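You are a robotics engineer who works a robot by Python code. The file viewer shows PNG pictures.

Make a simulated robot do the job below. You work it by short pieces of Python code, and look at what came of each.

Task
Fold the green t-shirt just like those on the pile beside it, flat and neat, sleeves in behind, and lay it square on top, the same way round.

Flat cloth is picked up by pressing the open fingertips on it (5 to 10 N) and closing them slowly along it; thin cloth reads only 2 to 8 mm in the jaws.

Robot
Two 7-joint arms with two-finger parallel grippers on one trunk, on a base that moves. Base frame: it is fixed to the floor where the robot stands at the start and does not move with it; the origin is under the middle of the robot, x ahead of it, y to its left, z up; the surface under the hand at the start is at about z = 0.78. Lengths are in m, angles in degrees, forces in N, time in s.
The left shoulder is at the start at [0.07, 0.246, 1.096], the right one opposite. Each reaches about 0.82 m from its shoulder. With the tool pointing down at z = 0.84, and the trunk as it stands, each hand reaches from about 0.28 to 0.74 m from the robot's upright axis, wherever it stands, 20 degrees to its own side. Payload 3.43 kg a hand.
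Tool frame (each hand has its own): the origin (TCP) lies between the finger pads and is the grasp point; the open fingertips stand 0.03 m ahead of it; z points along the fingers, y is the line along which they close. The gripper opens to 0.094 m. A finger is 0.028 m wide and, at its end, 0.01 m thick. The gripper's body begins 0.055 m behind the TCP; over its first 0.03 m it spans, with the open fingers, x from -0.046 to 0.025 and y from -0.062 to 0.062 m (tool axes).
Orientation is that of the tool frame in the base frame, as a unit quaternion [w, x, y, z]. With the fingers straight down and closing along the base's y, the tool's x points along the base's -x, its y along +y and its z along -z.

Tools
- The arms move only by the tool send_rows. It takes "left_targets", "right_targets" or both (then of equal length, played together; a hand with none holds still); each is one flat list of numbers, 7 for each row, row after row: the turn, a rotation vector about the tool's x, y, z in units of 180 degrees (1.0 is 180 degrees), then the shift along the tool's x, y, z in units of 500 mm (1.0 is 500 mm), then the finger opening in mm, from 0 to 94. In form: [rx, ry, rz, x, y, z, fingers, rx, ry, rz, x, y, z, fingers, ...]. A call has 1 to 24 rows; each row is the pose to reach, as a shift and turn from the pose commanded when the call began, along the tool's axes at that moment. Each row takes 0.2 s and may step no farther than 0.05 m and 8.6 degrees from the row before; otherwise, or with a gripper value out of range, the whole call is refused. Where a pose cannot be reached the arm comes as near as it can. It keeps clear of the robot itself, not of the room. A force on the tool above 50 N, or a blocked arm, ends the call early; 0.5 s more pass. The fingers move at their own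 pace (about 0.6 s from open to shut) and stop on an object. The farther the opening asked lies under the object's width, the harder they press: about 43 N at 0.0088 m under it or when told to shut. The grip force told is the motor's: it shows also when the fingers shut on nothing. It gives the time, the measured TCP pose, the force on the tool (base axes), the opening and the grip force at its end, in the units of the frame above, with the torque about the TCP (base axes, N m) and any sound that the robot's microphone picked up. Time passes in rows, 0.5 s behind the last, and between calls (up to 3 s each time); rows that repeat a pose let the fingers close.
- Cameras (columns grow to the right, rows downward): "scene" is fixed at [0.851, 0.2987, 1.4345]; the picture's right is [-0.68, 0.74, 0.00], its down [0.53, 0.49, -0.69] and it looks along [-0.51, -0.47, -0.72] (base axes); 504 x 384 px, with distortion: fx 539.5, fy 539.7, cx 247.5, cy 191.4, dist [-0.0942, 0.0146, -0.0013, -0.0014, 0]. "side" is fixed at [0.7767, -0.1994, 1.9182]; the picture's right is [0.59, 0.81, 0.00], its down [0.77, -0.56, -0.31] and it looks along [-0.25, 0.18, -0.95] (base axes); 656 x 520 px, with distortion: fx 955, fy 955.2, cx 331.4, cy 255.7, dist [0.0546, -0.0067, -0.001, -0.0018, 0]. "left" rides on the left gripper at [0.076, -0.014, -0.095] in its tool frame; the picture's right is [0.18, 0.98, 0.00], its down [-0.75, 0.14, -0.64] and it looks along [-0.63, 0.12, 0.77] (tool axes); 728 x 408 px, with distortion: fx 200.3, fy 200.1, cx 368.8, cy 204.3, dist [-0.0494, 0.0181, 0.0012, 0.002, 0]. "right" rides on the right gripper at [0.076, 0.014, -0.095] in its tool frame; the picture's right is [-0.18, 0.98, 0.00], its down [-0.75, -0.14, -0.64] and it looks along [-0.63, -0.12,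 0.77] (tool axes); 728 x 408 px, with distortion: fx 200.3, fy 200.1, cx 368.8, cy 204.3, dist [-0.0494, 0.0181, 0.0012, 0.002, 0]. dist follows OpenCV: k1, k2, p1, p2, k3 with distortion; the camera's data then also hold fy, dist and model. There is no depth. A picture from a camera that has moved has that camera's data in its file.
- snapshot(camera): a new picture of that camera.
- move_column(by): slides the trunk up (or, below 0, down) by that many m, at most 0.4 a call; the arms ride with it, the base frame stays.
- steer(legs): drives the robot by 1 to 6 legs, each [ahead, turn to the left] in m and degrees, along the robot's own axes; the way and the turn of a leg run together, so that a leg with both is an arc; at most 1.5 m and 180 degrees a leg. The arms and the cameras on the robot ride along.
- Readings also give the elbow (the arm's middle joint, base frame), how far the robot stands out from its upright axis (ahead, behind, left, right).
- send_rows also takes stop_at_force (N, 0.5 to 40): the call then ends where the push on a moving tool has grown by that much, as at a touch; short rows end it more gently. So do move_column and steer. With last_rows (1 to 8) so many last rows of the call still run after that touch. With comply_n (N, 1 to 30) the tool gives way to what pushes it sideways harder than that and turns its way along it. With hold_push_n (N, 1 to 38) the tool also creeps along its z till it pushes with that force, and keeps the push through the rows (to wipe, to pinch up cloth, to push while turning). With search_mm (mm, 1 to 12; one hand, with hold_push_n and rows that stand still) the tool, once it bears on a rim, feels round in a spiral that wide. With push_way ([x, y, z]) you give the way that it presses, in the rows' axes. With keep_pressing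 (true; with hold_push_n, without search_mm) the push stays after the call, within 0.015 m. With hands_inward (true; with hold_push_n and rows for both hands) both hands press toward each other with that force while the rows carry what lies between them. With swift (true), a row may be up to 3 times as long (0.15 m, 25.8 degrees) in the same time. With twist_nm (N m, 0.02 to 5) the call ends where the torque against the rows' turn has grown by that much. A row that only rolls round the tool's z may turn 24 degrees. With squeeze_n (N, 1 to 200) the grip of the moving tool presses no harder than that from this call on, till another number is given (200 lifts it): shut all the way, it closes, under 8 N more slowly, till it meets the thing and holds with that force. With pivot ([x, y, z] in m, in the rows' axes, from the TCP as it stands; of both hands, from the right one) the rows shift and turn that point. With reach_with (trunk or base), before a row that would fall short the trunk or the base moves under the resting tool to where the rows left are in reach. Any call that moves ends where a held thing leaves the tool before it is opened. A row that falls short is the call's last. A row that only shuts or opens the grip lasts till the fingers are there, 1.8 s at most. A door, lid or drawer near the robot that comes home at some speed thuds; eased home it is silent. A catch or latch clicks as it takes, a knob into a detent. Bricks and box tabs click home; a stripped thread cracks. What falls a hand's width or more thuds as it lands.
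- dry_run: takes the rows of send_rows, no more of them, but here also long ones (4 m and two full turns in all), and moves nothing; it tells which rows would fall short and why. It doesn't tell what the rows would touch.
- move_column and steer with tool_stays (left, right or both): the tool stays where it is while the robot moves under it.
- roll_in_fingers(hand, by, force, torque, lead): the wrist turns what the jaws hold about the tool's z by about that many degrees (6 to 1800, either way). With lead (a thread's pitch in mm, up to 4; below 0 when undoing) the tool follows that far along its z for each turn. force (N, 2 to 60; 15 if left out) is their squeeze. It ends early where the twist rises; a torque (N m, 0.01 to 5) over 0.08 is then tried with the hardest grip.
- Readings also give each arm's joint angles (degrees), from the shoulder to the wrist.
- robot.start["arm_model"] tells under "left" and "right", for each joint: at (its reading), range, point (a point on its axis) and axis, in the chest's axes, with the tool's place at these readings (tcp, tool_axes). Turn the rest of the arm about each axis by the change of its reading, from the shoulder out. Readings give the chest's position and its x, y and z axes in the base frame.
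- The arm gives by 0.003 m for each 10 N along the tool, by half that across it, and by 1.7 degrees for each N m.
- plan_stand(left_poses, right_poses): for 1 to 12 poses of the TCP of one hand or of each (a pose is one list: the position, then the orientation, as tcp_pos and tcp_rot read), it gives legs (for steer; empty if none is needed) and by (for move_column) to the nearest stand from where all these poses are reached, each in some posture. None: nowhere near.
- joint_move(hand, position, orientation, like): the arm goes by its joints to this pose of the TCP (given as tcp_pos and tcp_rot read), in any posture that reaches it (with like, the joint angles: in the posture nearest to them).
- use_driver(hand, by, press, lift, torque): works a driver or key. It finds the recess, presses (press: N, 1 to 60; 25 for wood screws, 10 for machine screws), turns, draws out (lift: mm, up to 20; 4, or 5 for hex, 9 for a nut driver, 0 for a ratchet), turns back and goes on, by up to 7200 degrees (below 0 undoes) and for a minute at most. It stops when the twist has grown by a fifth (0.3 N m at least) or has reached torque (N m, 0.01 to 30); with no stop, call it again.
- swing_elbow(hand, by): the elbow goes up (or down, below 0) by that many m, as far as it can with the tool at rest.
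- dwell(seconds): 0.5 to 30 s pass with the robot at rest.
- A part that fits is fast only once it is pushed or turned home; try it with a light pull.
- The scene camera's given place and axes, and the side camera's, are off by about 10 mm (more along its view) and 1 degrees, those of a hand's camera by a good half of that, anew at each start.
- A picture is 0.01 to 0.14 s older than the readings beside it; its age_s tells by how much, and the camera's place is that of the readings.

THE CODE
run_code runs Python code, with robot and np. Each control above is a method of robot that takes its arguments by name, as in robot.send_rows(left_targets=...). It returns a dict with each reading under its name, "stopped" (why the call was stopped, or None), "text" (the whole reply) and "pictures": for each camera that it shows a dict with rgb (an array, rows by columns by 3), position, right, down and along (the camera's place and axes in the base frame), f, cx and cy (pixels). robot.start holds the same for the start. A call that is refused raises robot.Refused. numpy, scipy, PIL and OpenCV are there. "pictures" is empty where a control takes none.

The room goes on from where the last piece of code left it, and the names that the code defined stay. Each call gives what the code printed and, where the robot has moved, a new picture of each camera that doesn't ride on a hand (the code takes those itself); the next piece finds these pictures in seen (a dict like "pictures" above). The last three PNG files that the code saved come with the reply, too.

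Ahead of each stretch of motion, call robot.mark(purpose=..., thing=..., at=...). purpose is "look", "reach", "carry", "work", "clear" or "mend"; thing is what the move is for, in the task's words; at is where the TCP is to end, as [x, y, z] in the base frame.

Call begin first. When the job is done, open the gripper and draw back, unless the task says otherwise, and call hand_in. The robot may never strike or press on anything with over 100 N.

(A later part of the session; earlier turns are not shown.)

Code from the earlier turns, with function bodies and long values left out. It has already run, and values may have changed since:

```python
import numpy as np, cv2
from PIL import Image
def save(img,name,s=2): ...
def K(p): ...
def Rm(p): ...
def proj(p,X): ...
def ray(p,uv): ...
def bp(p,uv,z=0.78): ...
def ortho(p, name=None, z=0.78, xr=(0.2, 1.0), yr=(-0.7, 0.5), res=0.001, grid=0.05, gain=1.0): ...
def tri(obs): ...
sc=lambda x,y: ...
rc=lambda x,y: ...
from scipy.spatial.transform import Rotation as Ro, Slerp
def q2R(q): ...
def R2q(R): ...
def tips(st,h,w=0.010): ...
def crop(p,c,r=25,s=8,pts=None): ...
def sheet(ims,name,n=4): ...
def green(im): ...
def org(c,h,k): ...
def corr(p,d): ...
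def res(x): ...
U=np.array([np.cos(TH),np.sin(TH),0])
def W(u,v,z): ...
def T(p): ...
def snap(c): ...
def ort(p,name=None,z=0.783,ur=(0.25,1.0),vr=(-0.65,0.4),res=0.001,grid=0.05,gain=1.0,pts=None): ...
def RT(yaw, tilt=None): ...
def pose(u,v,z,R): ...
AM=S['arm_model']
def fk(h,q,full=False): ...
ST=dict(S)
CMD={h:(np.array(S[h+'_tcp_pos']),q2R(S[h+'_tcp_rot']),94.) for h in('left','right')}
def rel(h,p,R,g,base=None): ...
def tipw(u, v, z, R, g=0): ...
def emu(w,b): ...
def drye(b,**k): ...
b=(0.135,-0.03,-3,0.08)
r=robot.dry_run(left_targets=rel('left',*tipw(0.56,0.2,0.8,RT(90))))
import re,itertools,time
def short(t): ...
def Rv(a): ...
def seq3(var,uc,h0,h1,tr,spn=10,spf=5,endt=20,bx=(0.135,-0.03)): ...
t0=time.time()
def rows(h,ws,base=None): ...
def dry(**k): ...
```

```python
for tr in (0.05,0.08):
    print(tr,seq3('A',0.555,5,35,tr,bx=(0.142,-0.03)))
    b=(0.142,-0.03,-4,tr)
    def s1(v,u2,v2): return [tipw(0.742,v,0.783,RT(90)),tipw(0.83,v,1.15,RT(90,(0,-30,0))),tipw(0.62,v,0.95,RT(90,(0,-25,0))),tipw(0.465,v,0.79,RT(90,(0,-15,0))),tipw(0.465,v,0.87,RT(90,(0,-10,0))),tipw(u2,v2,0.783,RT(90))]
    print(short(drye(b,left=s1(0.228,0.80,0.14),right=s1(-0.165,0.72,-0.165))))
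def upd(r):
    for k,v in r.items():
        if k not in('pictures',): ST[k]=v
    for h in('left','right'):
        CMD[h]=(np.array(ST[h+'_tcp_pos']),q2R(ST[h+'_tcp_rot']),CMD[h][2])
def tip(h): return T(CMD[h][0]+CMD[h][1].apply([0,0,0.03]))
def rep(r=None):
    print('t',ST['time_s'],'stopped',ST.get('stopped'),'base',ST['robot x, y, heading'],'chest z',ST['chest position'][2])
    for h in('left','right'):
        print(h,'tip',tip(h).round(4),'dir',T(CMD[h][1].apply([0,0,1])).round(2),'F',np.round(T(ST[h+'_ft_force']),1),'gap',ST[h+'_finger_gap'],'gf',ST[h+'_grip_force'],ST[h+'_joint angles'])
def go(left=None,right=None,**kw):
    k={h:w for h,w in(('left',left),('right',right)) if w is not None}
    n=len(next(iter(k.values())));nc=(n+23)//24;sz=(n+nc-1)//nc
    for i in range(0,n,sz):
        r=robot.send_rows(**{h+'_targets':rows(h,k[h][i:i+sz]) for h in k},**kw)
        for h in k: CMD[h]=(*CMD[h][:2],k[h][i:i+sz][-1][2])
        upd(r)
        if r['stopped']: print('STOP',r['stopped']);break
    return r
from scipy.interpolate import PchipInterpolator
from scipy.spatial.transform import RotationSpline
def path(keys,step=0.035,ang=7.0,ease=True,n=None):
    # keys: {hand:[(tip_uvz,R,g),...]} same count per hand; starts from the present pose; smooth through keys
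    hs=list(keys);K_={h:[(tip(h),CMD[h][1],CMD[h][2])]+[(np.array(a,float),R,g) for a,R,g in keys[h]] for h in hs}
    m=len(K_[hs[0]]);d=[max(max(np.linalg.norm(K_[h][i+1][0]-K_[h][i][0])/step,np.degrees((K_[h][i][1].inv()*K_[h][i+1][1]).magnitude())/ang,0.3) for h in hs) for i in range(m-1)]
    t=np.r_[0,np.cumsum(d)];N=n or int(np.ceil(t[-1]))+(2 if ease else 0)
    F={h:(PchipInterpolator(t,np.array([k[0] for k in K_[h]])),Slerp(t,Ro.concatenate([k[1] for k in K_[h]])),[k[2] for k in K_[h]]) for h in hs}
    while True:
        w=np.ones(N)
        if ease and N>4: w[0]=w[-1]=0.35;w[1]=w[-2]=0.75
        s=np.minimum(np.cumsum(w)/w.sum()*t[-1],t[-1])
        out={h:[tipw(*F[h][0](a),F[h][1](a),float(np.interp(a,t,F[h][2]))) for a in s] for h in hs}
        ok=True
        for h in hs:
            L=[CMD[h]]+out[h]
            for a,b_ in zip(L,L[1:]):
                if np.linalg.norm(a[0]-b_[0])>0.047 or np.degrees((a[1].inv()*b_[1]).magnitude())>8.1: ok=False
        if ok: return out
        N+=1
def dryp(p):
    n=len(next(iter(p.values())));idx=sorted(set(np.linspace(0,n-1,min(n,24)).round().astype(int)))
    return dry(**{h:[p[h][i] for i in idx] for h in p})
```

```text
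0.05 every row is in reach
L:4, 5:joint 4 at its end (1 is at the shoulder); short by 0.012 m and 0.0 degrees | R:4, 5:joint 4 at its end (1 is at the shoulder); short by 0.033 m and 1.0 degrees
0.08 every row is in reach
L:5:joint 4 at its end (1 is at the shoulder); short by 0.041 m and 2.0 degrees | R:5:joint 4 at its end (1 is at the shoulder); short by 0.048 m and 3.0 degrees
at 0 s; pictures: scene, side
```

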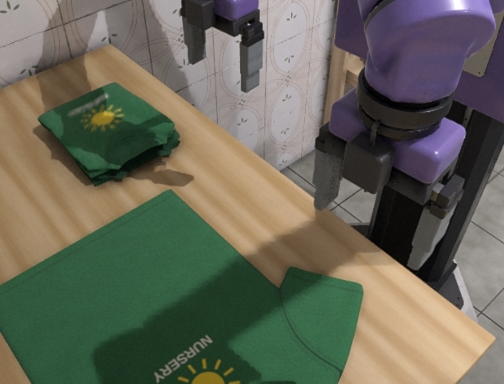

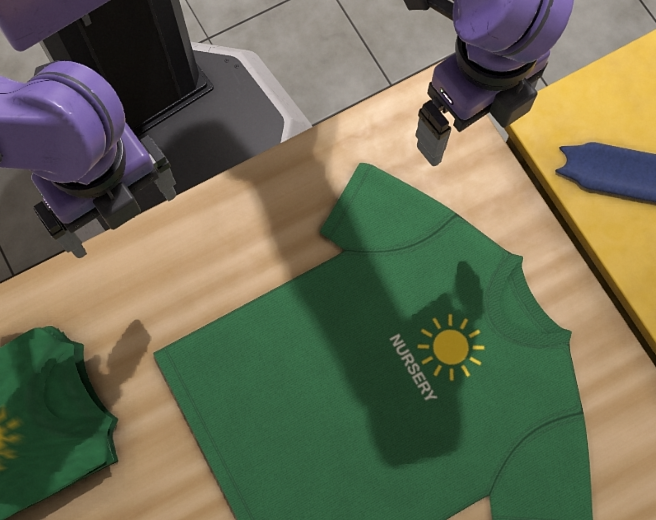

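```python
robot.mark(purpose='reach',thing='green t-shirt',at=list(map(float,W(0.742,0.228,0.813))))
r=robot.steer(legs=[[0.0,-20.0],[0.142,16.0]]);upd(r);print(r['text'])
if not r['stopped']:
    r=robot.move_column(by=0.08);upd(r);rep()
```

```text
time_s: 2.9
left_tcp_pos: [0.6769, 0.086, 1.0663]
left_tcp_rot: [-0.002, 0.035, 0.999, -0.001]
left_ft_force: [0.3, -0.2, 0.2]
left_wrist_torque: [0.03, 0.01, 0.01]
left_finger_gap: 0.0941
left_grip_force: 0.0
left_joint angles: [156.8, -1.2, 13.6, 88.4, 18.9, -81.6, 38.0]
left_elbow: [0.369, 0.187, 1.35]
right_tcp_pos: [0.5157, -0.2346, 1.0243]
right_tcp_rot: [-0.001, 0.036, 0.999, 0.0]
right_ft_force: [-0.6, 0.3, -0.2]
right_wrist_torque: [-0.04, -0.1, 0.0]
right_finger_gap: 0.0941
right_grip_force: 0.0
right_joint angles: [150.4, 48.0, 48.0, 124.9, 97.4, 93.0, -149.4]
right_elbow: [0.302, -0.489, 1.269]
trunk travel left (down, up): [-0.676, 0.164]
robot x, y, heading: [0.145, -0.0291, -4.0]
stands out: [0.58, 0.27, 0.31, 0.52]
chest position: [0.1445, -0.0301, 1.0958]
chest axes: [[0.9975, -0.0709, -0.0016], [0.0709, 0.9975, -0.0005], [0.0016, 0.0004, 1.0]]
t 4.6 stopped None base [0.145, -0.0291, -4.0] chest z 1.1759
left tip [0.6616 0.1624 1.1162] dir [-0. -0. -1.] F [ 0.2  0.3 -0.1] gap 0.0941 gf 0.1 [156.7, -1.3, 13.7, 88.4, 18.8, -81.5, 38.0]
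right tip [ 0.5385 -0.1748  1.0738] dir [-0. -0. -1.] F [ 0.3  0.1 -1. ] gap 0.0941 gf 0.0 [150.2, 48.1, 48.0, 124.9, 97.2, 93.0, -149.4]
at 5 s; pictures: scene, side
```

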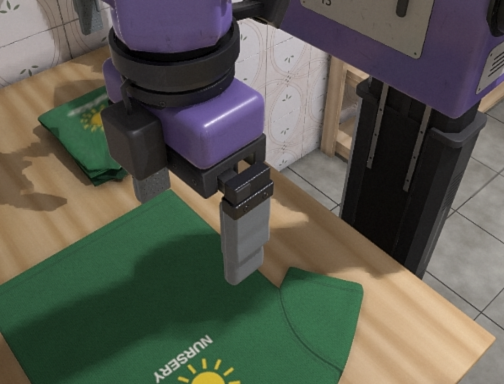

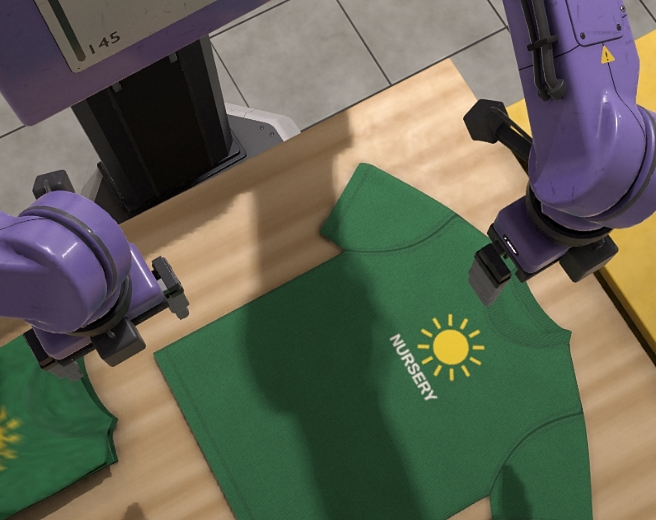

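```python
p=path({'left':[((0.735,0.222,0.88),RT(100),50),((0.743,0.226,0.797),RT(90),42)],'right':[((0.72,-0.164,0.88),RT(100),50),((0.743,-0.163,0.797),RT(90),42)]})
t=dryp(p);print(len(p['left']),t)
if t.startswith('every'):
    robot.mark(purpose='reach',thing='green t-shirt',at=list(map(float,p['left'][-1][0])))
    go(**p);rep()
    cl,cr=snap('left'),snap('right')
    save(cl['rgb'],'l.png',1.5);save(cr['rgb'],'r.png',1.5)
    a=ort(cl,'a.png',ur=(0.6,0.92),vr=(0.05,0.35),res=0.0005,pts=[(0.7063,0.2675),(0.743,0.226)]);b_=ort(cr,'b.png',ur=(0.6,0.92),vr=(-0.3,0.0),res=0.0005,pts=[(0.818,-0.182),(0.743,-0.163)])
    sheet([Image.open('a.png'),Image.open('b.png')],'o1.png',2)
    save(cl['rgb'],'l.png',1.5);save(cr['rgb'],'r.png',1.5)
```

```text
17 every row is in reach
t 8.6 stopped None base [0.145, -0.0291, -4.0] chest z 1.1758
left tip [0.7424 0.2263 0.7976] dir [ 0. -0. -1.] F [0.2 0.2 0.3] gap 0.0421 gf 0.1 [104.7, 12.1, 24.7, 64.2, -22.2, -56.4, -55.8]
right tip [ 0.7429 -0.1622  0.7983] dir [-0.  0. -1.] F [ 0.3 -0.5  0.1] gap 0.0421 gf 0.0 [98.8, 19.8, 44.7, 68.9, 99.7, 64.8, -68.0]
at 9 s; pictures: scene, side, o1.png, l.png, r.png
```

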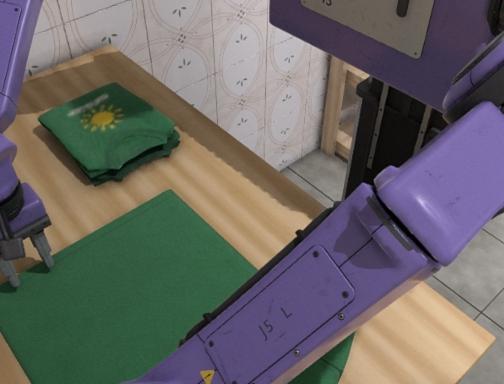

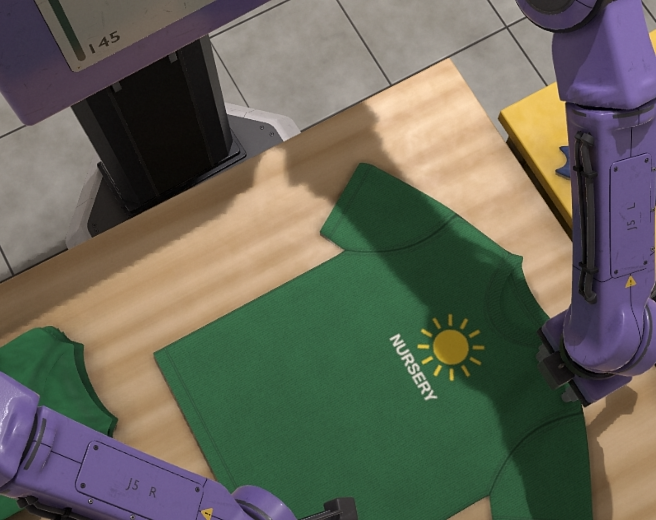

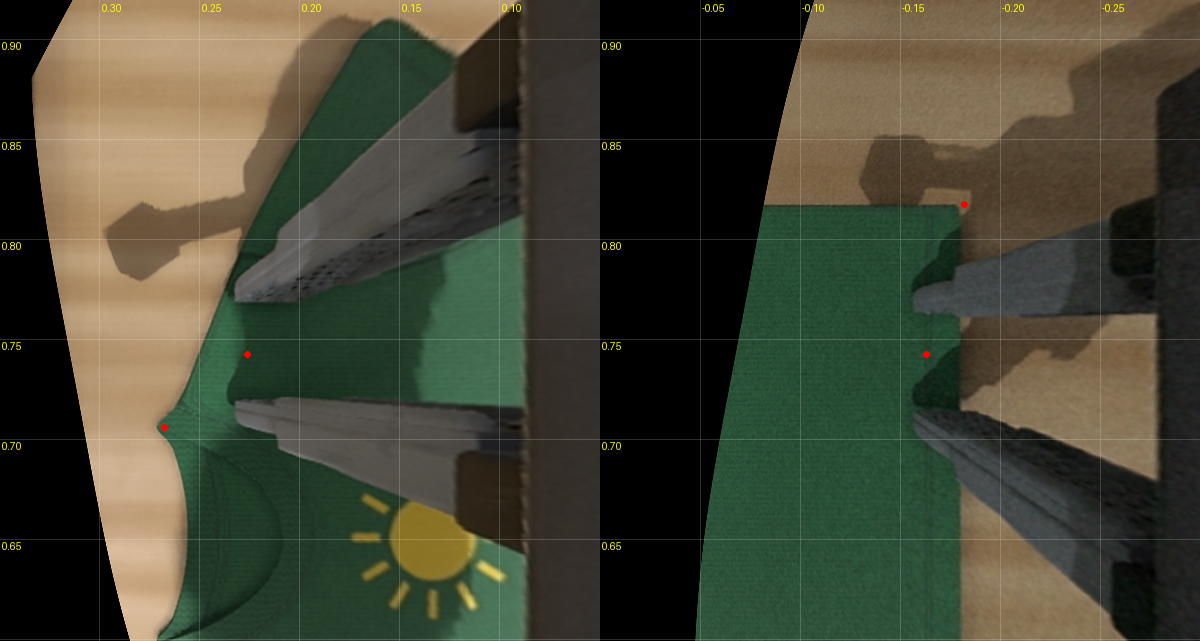

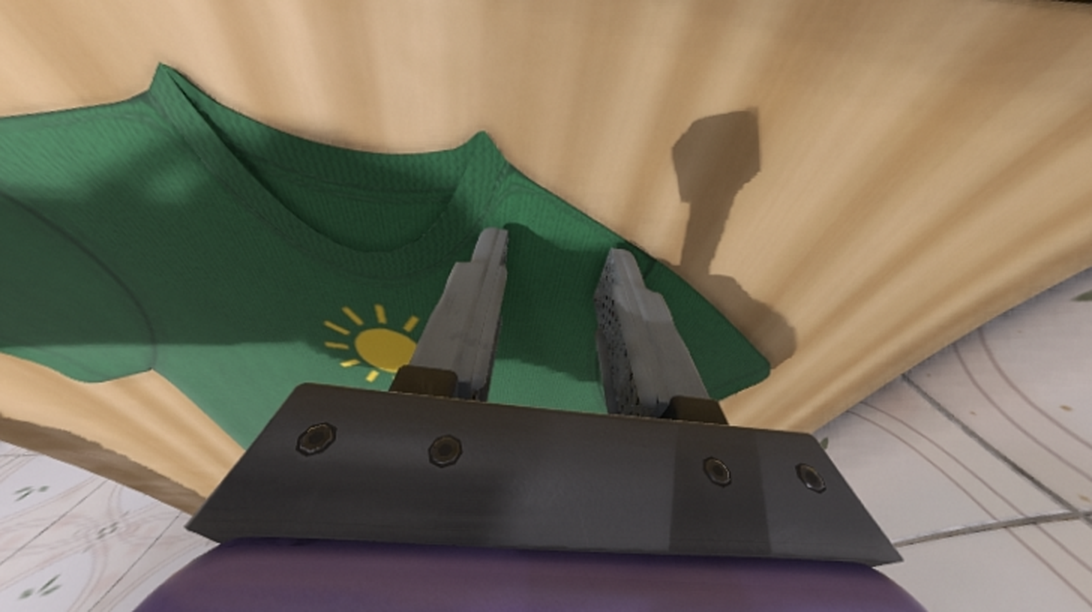

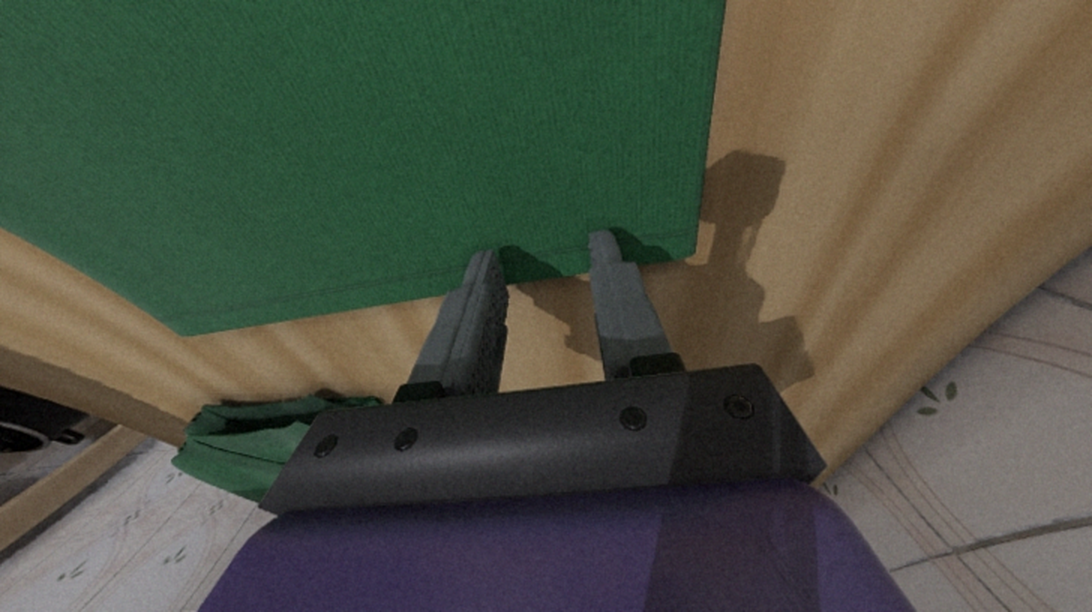

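```python
def still(h,gs): return [(CMD[h][0],CMD[h][1],g) for g in gs]
robot.mark(purpose='reach',thing='green t-shirt',at=list(map(float,W(0.743,0.226,0.812))))
r=go(left=still('left',[42]*7),right=still('right',[42]*7),hold_push_n=7);rep();print(r['text'][-400:])
```

```text
t 10.3 stopped None base [0.1451, -0.0291, -4.0] chest z 1.176
left tip [0.7425 0.2265 0.7819] dir [ 0.  0. -1.] F [0.8 0.2 2.3] gap 0.0421 gf 0.0 [102.1, 11.5, 24.6, 62.0, -22.4, -55.5, -56.4]
right tip [ 0.7431 -0.1624  0.7825] dir [-0.  0. -1.] F [-0.6 -1.2  5.5] gap 0.0421 gf 0.1 [96.4, 19.0, 44.8, 66.9, 99.5, 63.6, -68.0]
, -0.375, 1.186]
left joints allow a turn about the tool's z of: [130.0, -260.0]
right joints allow a turn about the tool's z of: [260.0, -100.0]
trunk travel left (down, up): [-0.756, 0.084]
robot x, y, heading: [0.1451, -0.0291, -4.0]
stands out: [0.67, 0.27, 0.36, 0.4]
chest position: [0.1422, -0.0304, 1.176]
chest axes: [[0.9975, -0.0707, 0.0007], [0.0707, 0.9975, 0.0], [-0.0006, 0.0001, 1.0]]
at 10 s; pictures: scene, side
```

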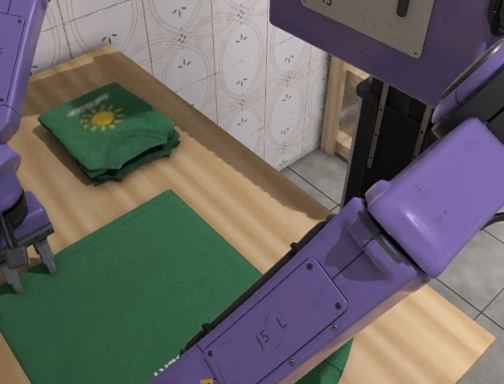

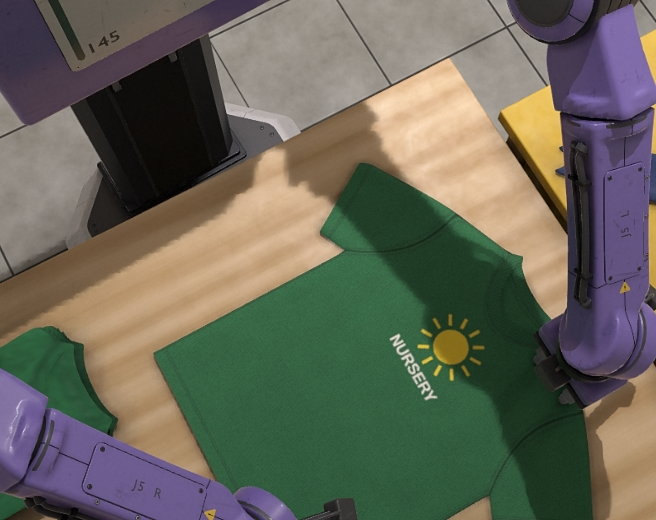

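```python
gs=[42,42,42,38,34,30,26,22,18,14,10,5,0,0]
r=go(left=still('left',gs),right=still('right',gs),hold_push_n=7);rep()
def hands(s=1.5):
    global cl,cr
    cl,cr=snap('left'),snap('right');save(cl['rgb'],'l.png',s);save(np.clip(cr['rgb']*1.3,0,255).astype(np.uint8),'r.png',s)
hands(2)
```

```text
t 33.9 stopped None base [0.145, -0.0291, -4.0] chest z 1.1758
left tip [0.742  0.226  0.7816] dir [ 0.  0. -1.] F [ 0.4 -0.1  6.3] gap 0.006 gf 5.0 [102.0, 11.3, 24.4, 62.0, -22.2, -55.3, -56.8]
right tip [ 0.7427 -0.162   0.7823] dir [ 0.01 -0.   -1.  ] F [-0.3 -0.7  7.4] gap 0.006 gf 4.4 [96.4, 19.1, 44.9, 67.2, 98.9, 63.3, -67.6]
at 34 s; pictures: scene, side, l.png, r.png
```

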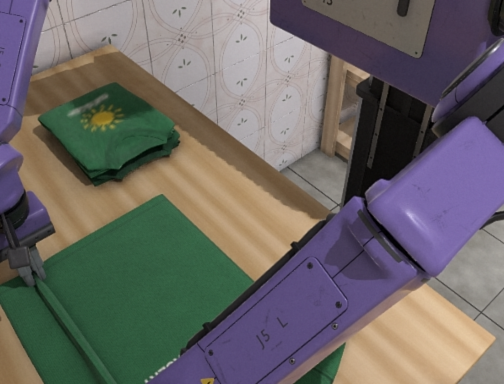

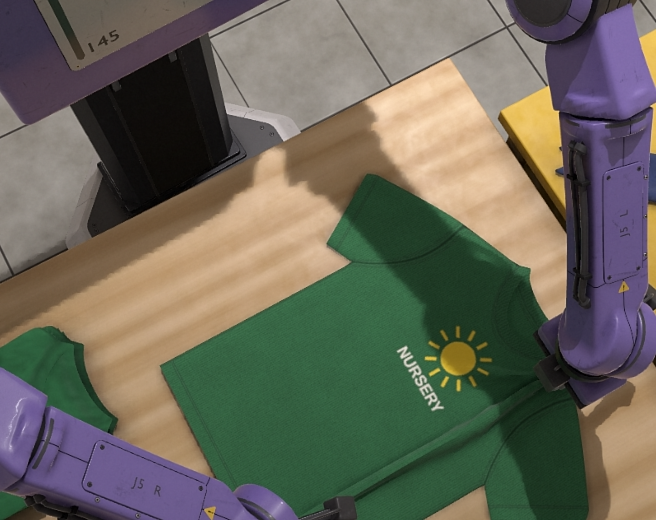

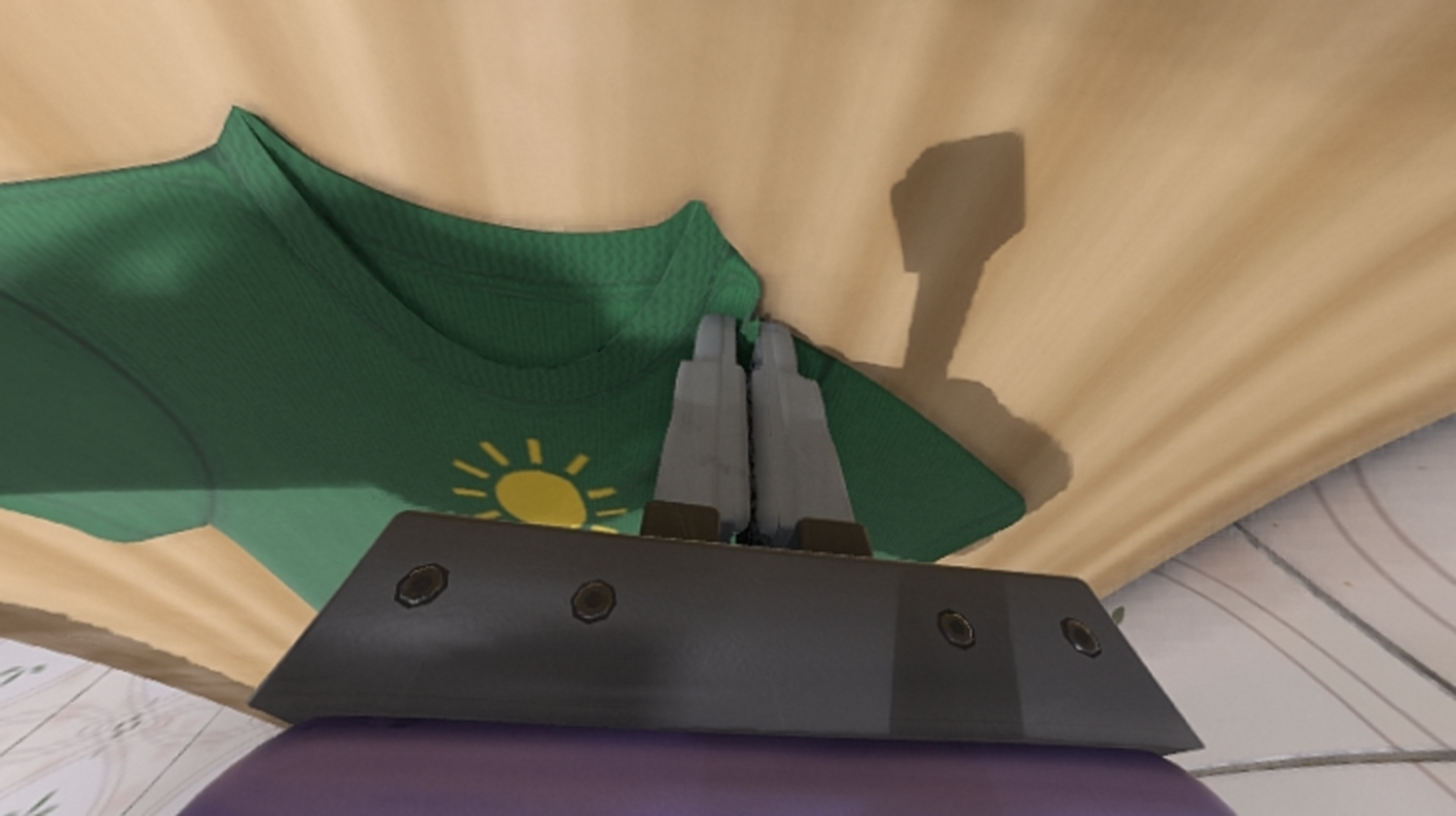

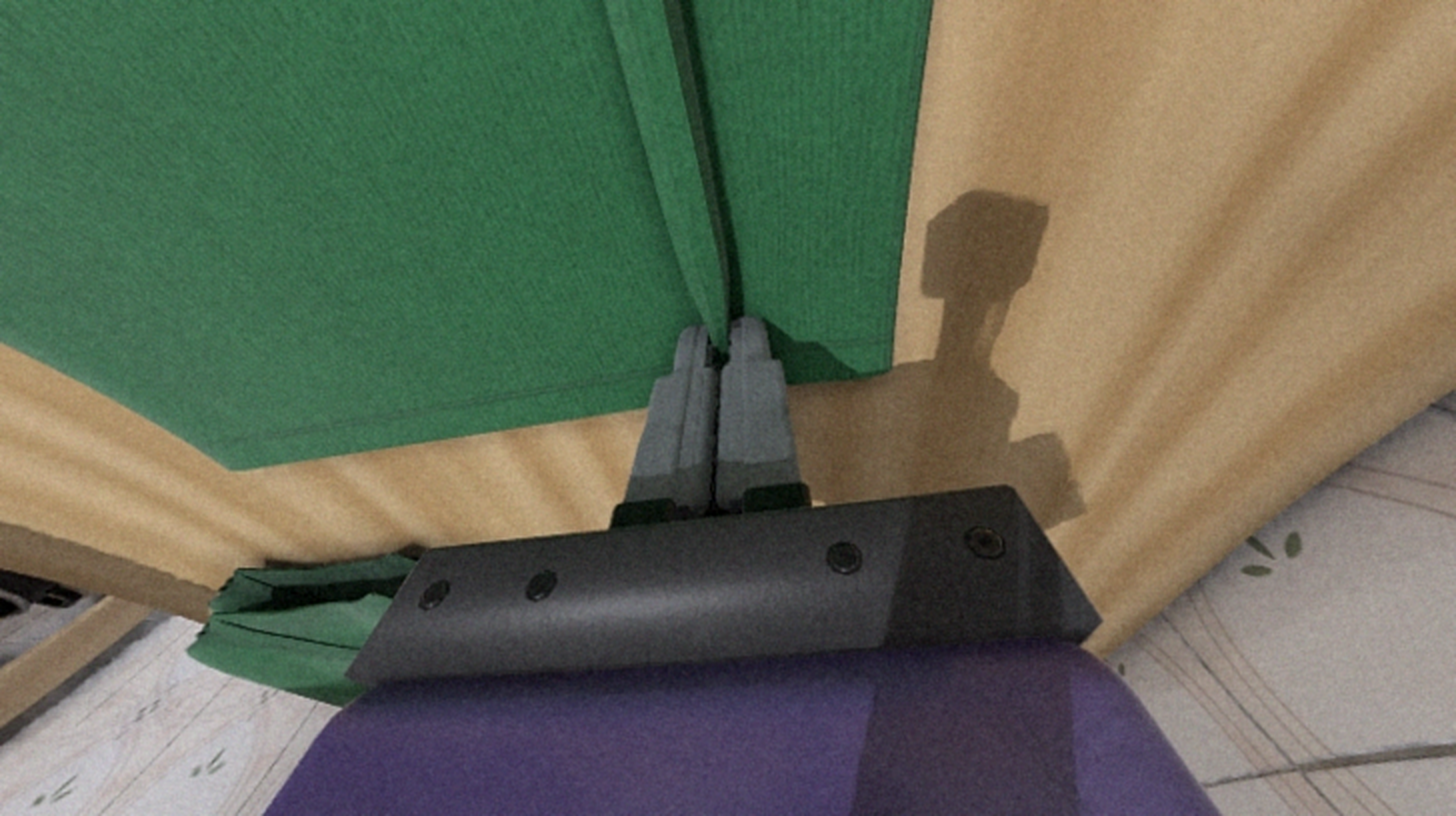

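```python
print(r['text'])
r2=robot.snapshot(camera='right');print(r2['text'])
```

```text
time_s: 33.9
left_tcp_pos: [0.763, 0.1392, 0.8116]
left_tcp_rot: [0.001, 0.747, 0.665, 0.001]
left_ft_force: [0.4, -0.1, 6.3]
left_mean force: [0.28, 0.16, 6.83]
left_wrist_torque: [0.01, 0.02, 0.0]
left_finger_gap: 0.006
left_grip_force: 5.0
left_joint angles: [102.0, 11.3, 24.4, 62.0, -22.2, -55.3, -56.8]
left_elbow: [0.518, 0.235, 1.209]
right_tcp_pos: [0.719, -0.2462, 0.8123]
right_tcp_rot: [0.003, 0.745, 0.667, 0.002]
right_ft_force: [-0.4, -0.7, 7.4]
right_mean force: [-0.22, -0.49, 6.92]
right_wrist_torque: [0.0, -0.02, -0.01]
right_finger_gap: 0.006
right_grip_force: 4.4
right_joint angles: [96.4, 19.1, 44.9, 67.2, 98.9, 63.3, -67.6]
right_elbow: [0.47, -0.375, 1.186]
left joints allow a turn about the tool's z of: [130.0, -260.0]
right joints allow a turn about the tool's z of: [240.0, -100.0]
trunk travel left (down, up): [-0.756, 0.084]
robot x, y, heading: [0.145, -0.0291, -4.0]
stands out: [0.66, 0.27, 0.36, 0.4]
chest position: [0.1413, -0.0303, 1.1758]
chest axes: [[0.9975, -0.0707, 0.0015], [0.0707, 0.9975, 0.0], [-0.0014, 0.0001, 1.0]]
taken
at 34 s; pictures: none, as the robot has not moved
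```

```python
robot.mark(purpose='work',thing='green t-shirt',at=list(map(float,W(0.80,0.226,1.17))))
p=path({'left':[((0.743,0.227,0.79),RT(90),0),((0.748,0.228,0.87),RT(90,(0,-6,0)),0)],'right':[((0.743,-0.163,0.79),RT(90),0),((0.748,-0.164,0.87),RT(90,(0,-6,0)),0)]},step=0.016)
go(**p);rep();hands(2)
```

```text
t 36.2 stopped None base [0.1451, -0.0291, -4.0] chest z 1.1758
left tip [0.7484 0.2286 0.8664] dir [ 0.1  -0.   -0.99] F [ 0.2 -1.  -0.3] gap 0.0031 gf 42.7 [117.6, 14.1, 22.2, 75.9, -24.3, -51.7, -54.3]
right tip [ 0.7482 -0.1646  0.8664] dir [ 0.1   0.   -0.99] F [0.  1.3 0.3] gap 0.0031 gf 43.5 [109.4, 24.7, 44.6, 80.4, 95.0, 64.2, -61.3]
at 36 s; pictures: scene, side, l.png, r.png
```

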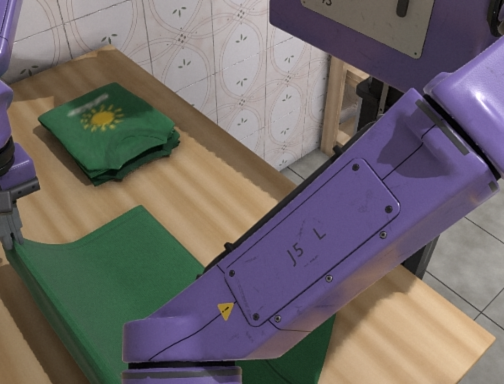

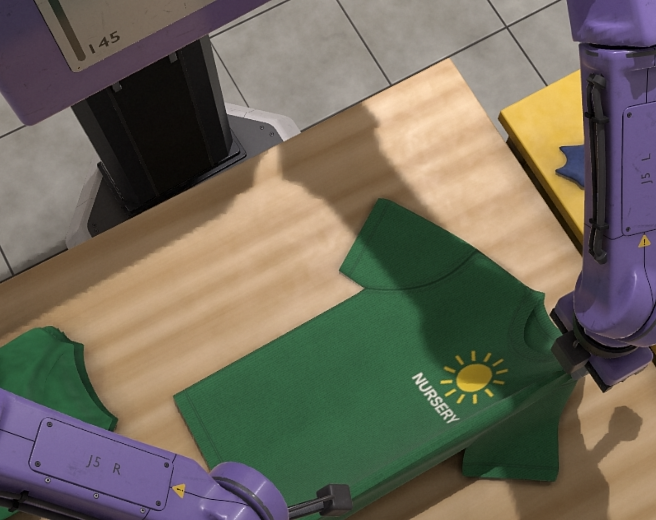

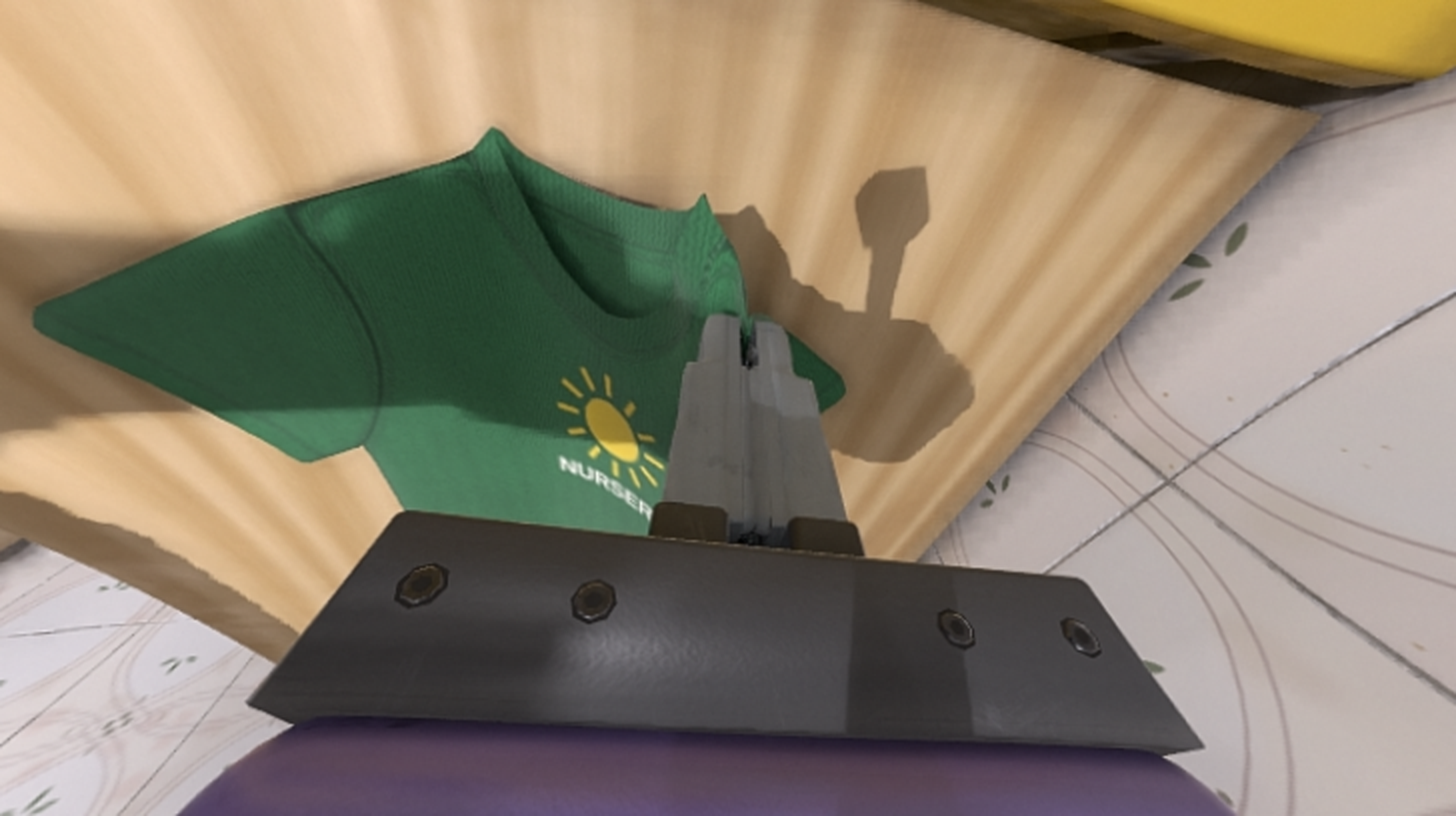

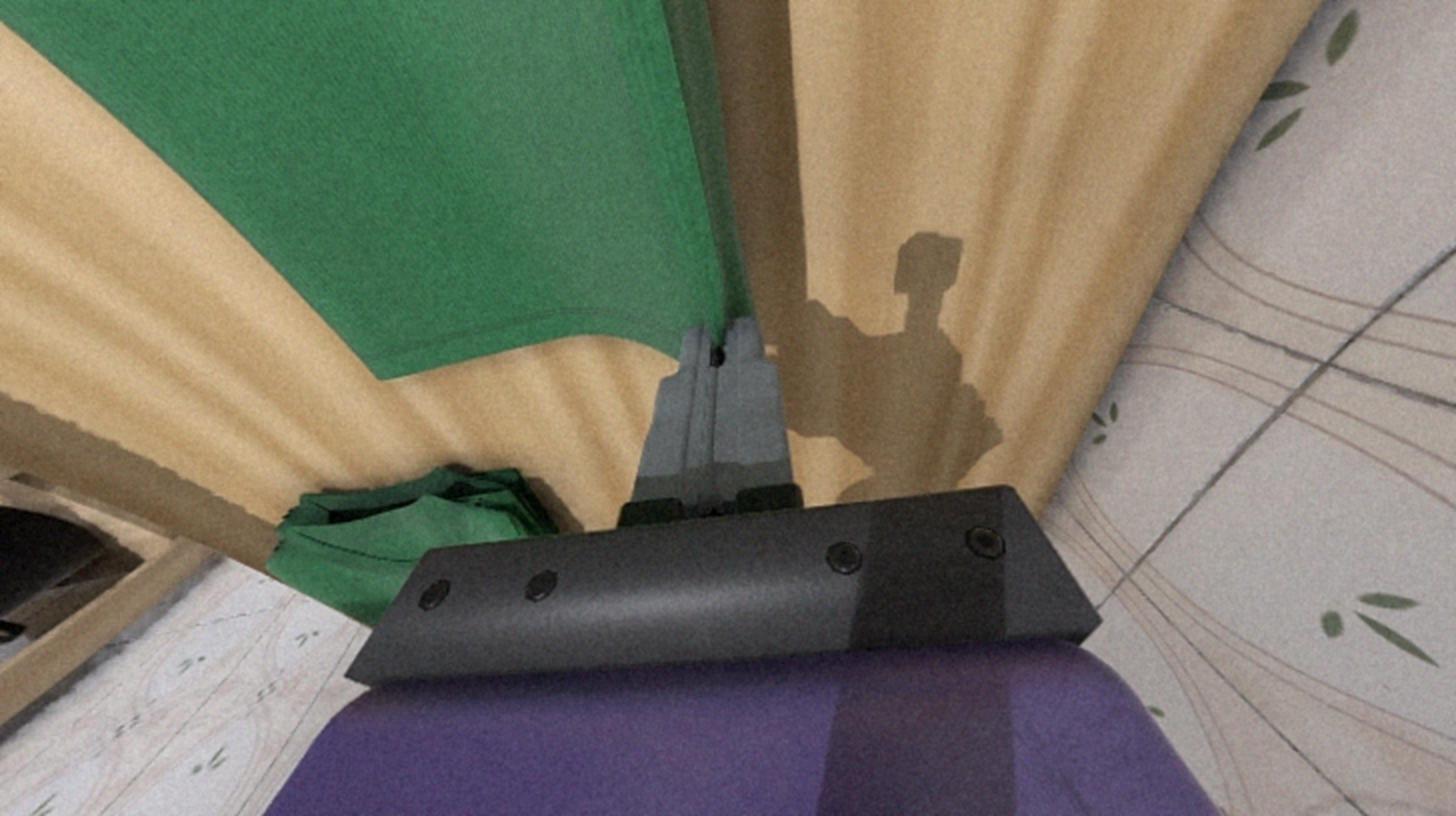

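```python
p=path({'left':[((0.775,0.228,1.0),RT(90,(0,-16,0)),0),((0.835,0.228,1.135),RT(90,(0,-28,0)),0)],'right':[((0.775,-0.164,1.0),RT(90,(0,-16,0)),0),((0.835,-0.164,1.135),RT(90,(0,-28,0)),0)]},step=0.022)
t=dryp(p);print(len(p['left']),t)
if t.startswith('every'):
    robot.mark(purpose='work',thing='green t-shirt',at=list(map(float,p['left'][-1][0])))
    go(**p);rep();hands(2)
```

```text
15 every row is in reach
t 39.9 stopped None base [0.145, -0.0291, -4.0] chest z 1.1755
left tip [0.8346 0.2279 1.1342] dir [ 0.47  0.   -0.88] F [ 0.8 -0.5 -0.3] gap 0.0031 gf 42.5 [139.0, 15.2, 27.0, 69.2, -22.6, -60.1, -53.2]
right tip [ 0.8362 -0.1645  1.1342] dir [ 0.47 -0.   -0.88] F [-0.8  0.7  0.8] gap 0.0031 gf 43.3 [131.5, 23.5, 49.0, 72.9, 93.7, 73.3, -69.2]
at 40 s; pictures: scene, side, l.png, r.png
```

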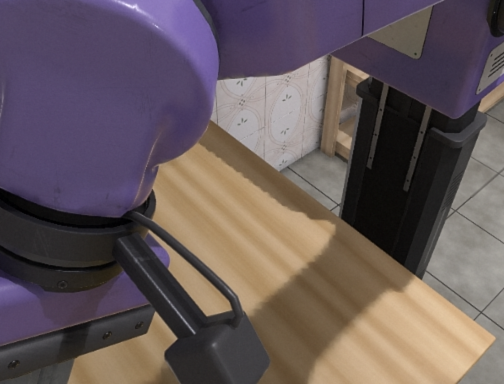

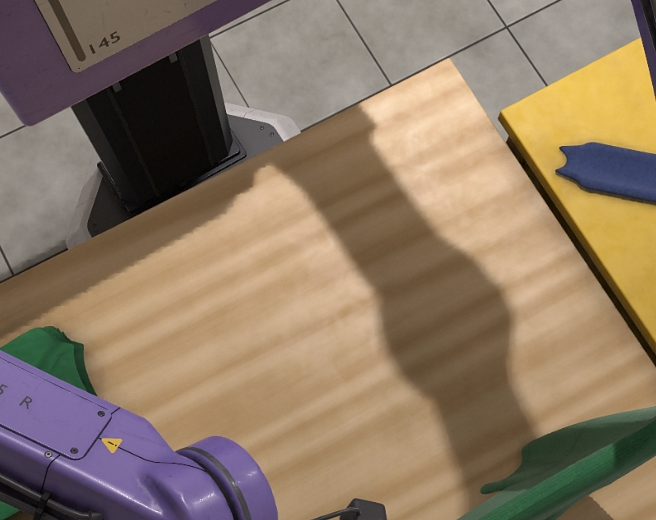

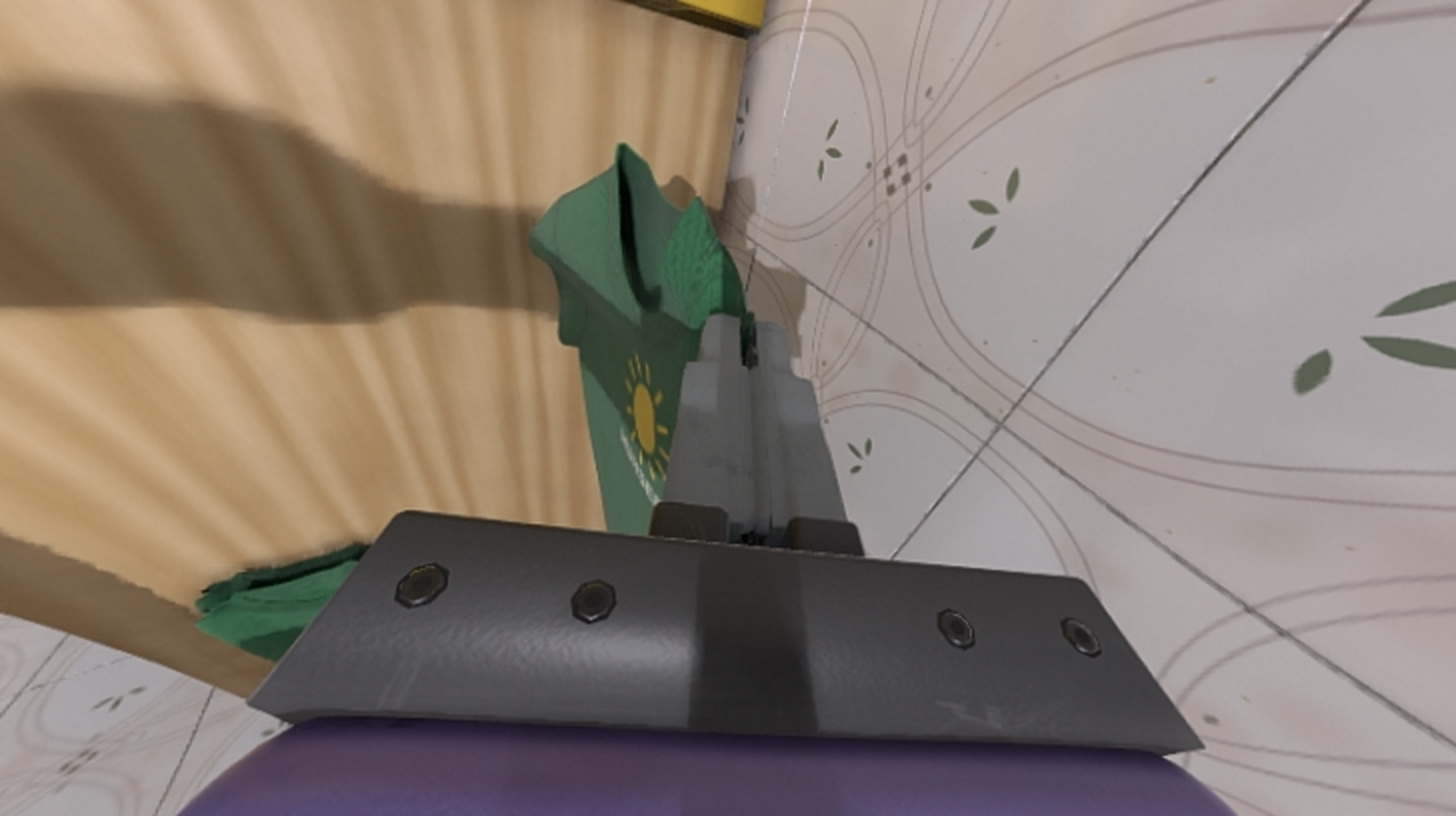

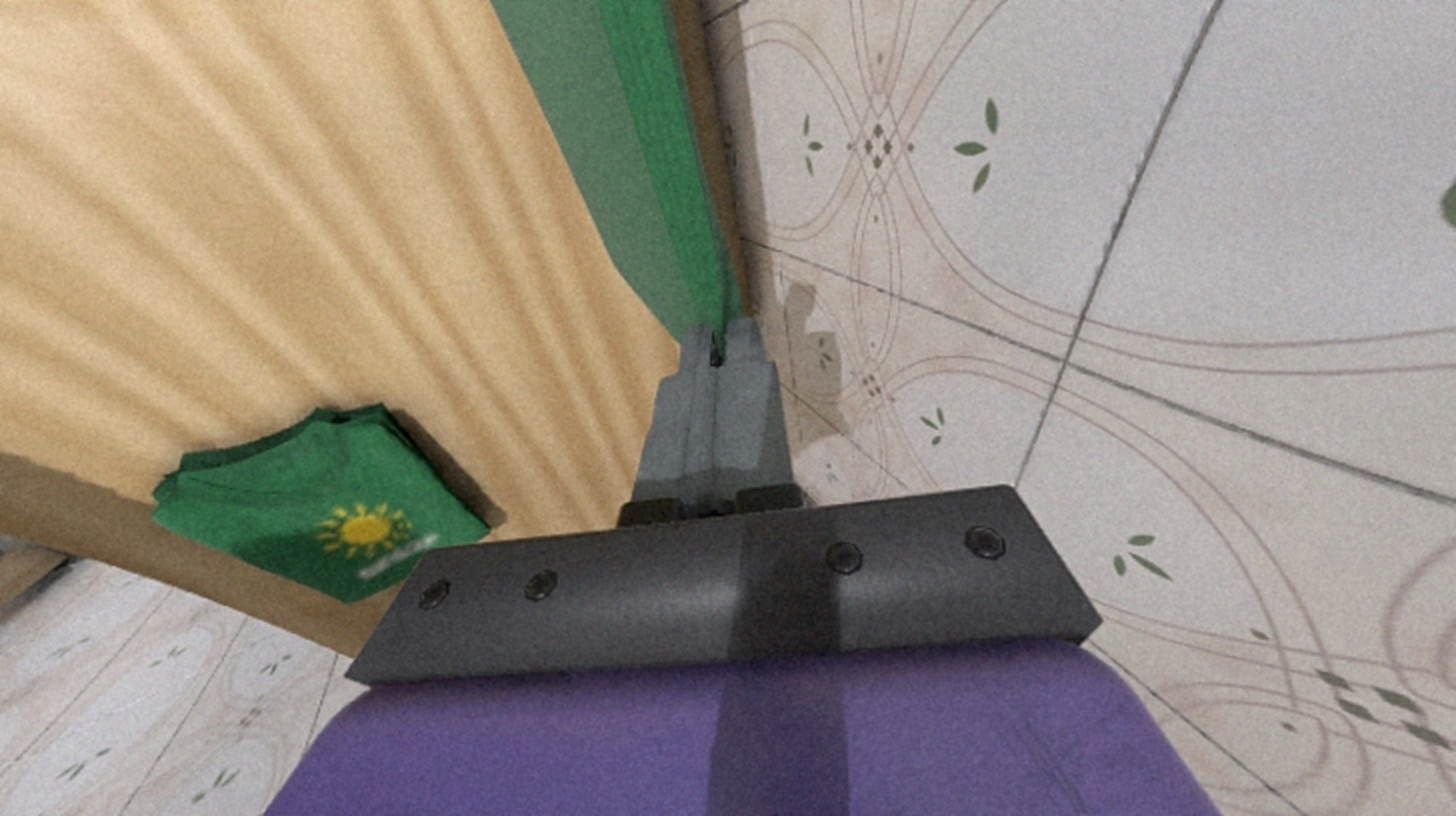

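```python
cs=snap('side');cl=snap('left')
X,e=tri([(cs,(481,490)),(cl,(265.5,122.5))]);print(T(X),e)
X,e=tri([(cs,(523,450)),(cl,(281,171))]);print(T(X),e)
sheet([crop(cs,(556,440),r=80,s=4),crop(cl,(320,160),r=80,s=4)],'o1.png',2)
print(T(bp(cs,[(481,490)],0.785)),T(bp(cs,[(481,490)],0.80)),T(bp(cl,[(265.5,122.5)],0.785)),T(bp(cl,[(265.5,122.5)],0.80)))
```

```text
[0.81153667 0.09641906 0.67245863] [array([-0.8, -1.1]), array([ 0.6, -0. ])]
[0.800005   0.11146378 0.9304859 ] [array([3.2, 3.9]), array([-3.2,  0.6])]
[[0.81074531 0.07782695 0.785     ]] [[0.81044046 0.0753277  0.8       ]] [[0.80177121 0.13715501 0.785     ]] [[0.80066939 0.14260178 0.8       ]]
at 41 s; pictures: o1.png
```

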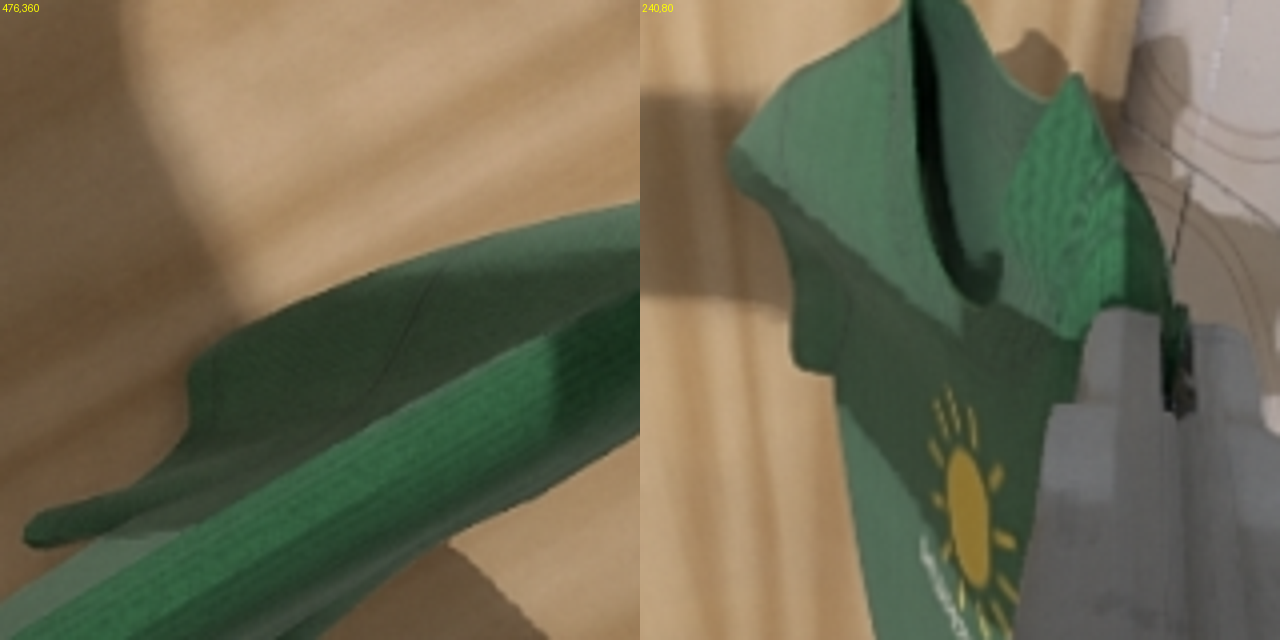

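```python
X,e=tri([(cs,(523,451)),(cl,(264,121))]);print(T(X),e)
def both(L,vl=0.228,vr=-0.164): return {'left':[((u,vl,z),RT(90,(0,-t,0)),0) for u,z,t in L],'right':[((u,vr,z),RT(90,(0,-t,0)),0) for u,z,t in L]}
for ue,te in [(0.445,10),(0.45,10),(0.455,12),(0.445,5)]:
    p=path(both([(0.815,1.14,28),(0.76,1.105,26),(0.70,1.05,24),(0.64,1.0,20),(0.55,0.905,15),(ue+0.025,0.82,te),(ue,0.792,te)]),step=0.02)
    print(ue,te,len(p['left']),short(dryp(p)))
```

```text
[0.79808589 0.14191335 0.79022024] [array([0.5, 0.6]), array([-0.5,  0.1])]
0.445 10 29 every row is in reach
0.45 10 29 every row is in reach
0.455 12 29 every row is in reach
0.445 5 29 every row is in reach
at 41 s; pictures: scene, side
```

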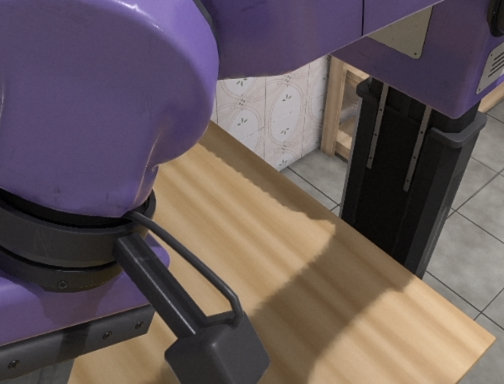

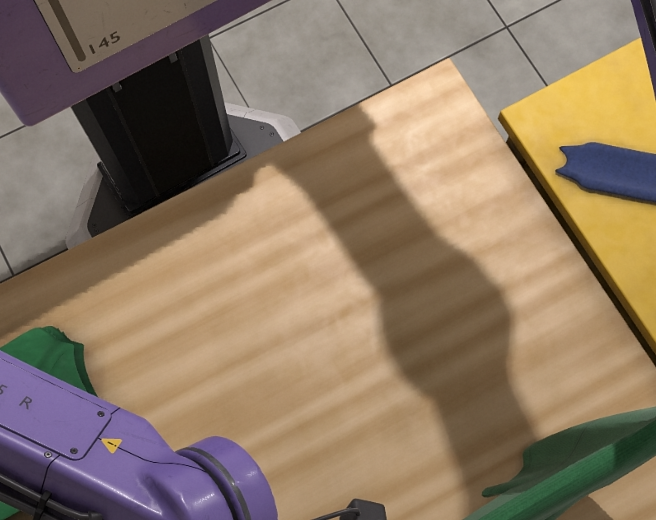

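```python
robot.mark(purpose='work',thing='green t-shirt',at=list(map(float,W(0.44,0.228,0.822))))
p=path(both([(0.812,1.14,28),(0.765,1.112,26),(0.70,1.065,24)]),step=0.016)
go(**p);rep();hands(2)
```

```text
t 44.3 stopped None base [0.1451, -0.0291, -4.0] chest z 1.175
left tip [0.7003 0.2284 1.0651] dir [ 0.4  -0.   -0.91] F [ 0.9 -0.5 -0.2] gap 0.0031 gf 43.2 [157.9, 19.8, 16.9, 107.8, -32.3, -43.2, -45.9]
right tip [ 0.6995 -0.1641  1.0653] dir [ 0.41  0.   -0.91] F [-0.4  1.9  1.1] gap 0.0031 gf 43.0 [143.5, 36.9, 43.3, 111.0, 85.2, 67.9, -45.8]
at 44 s; pictures: scene, side, l.png, r.png
```

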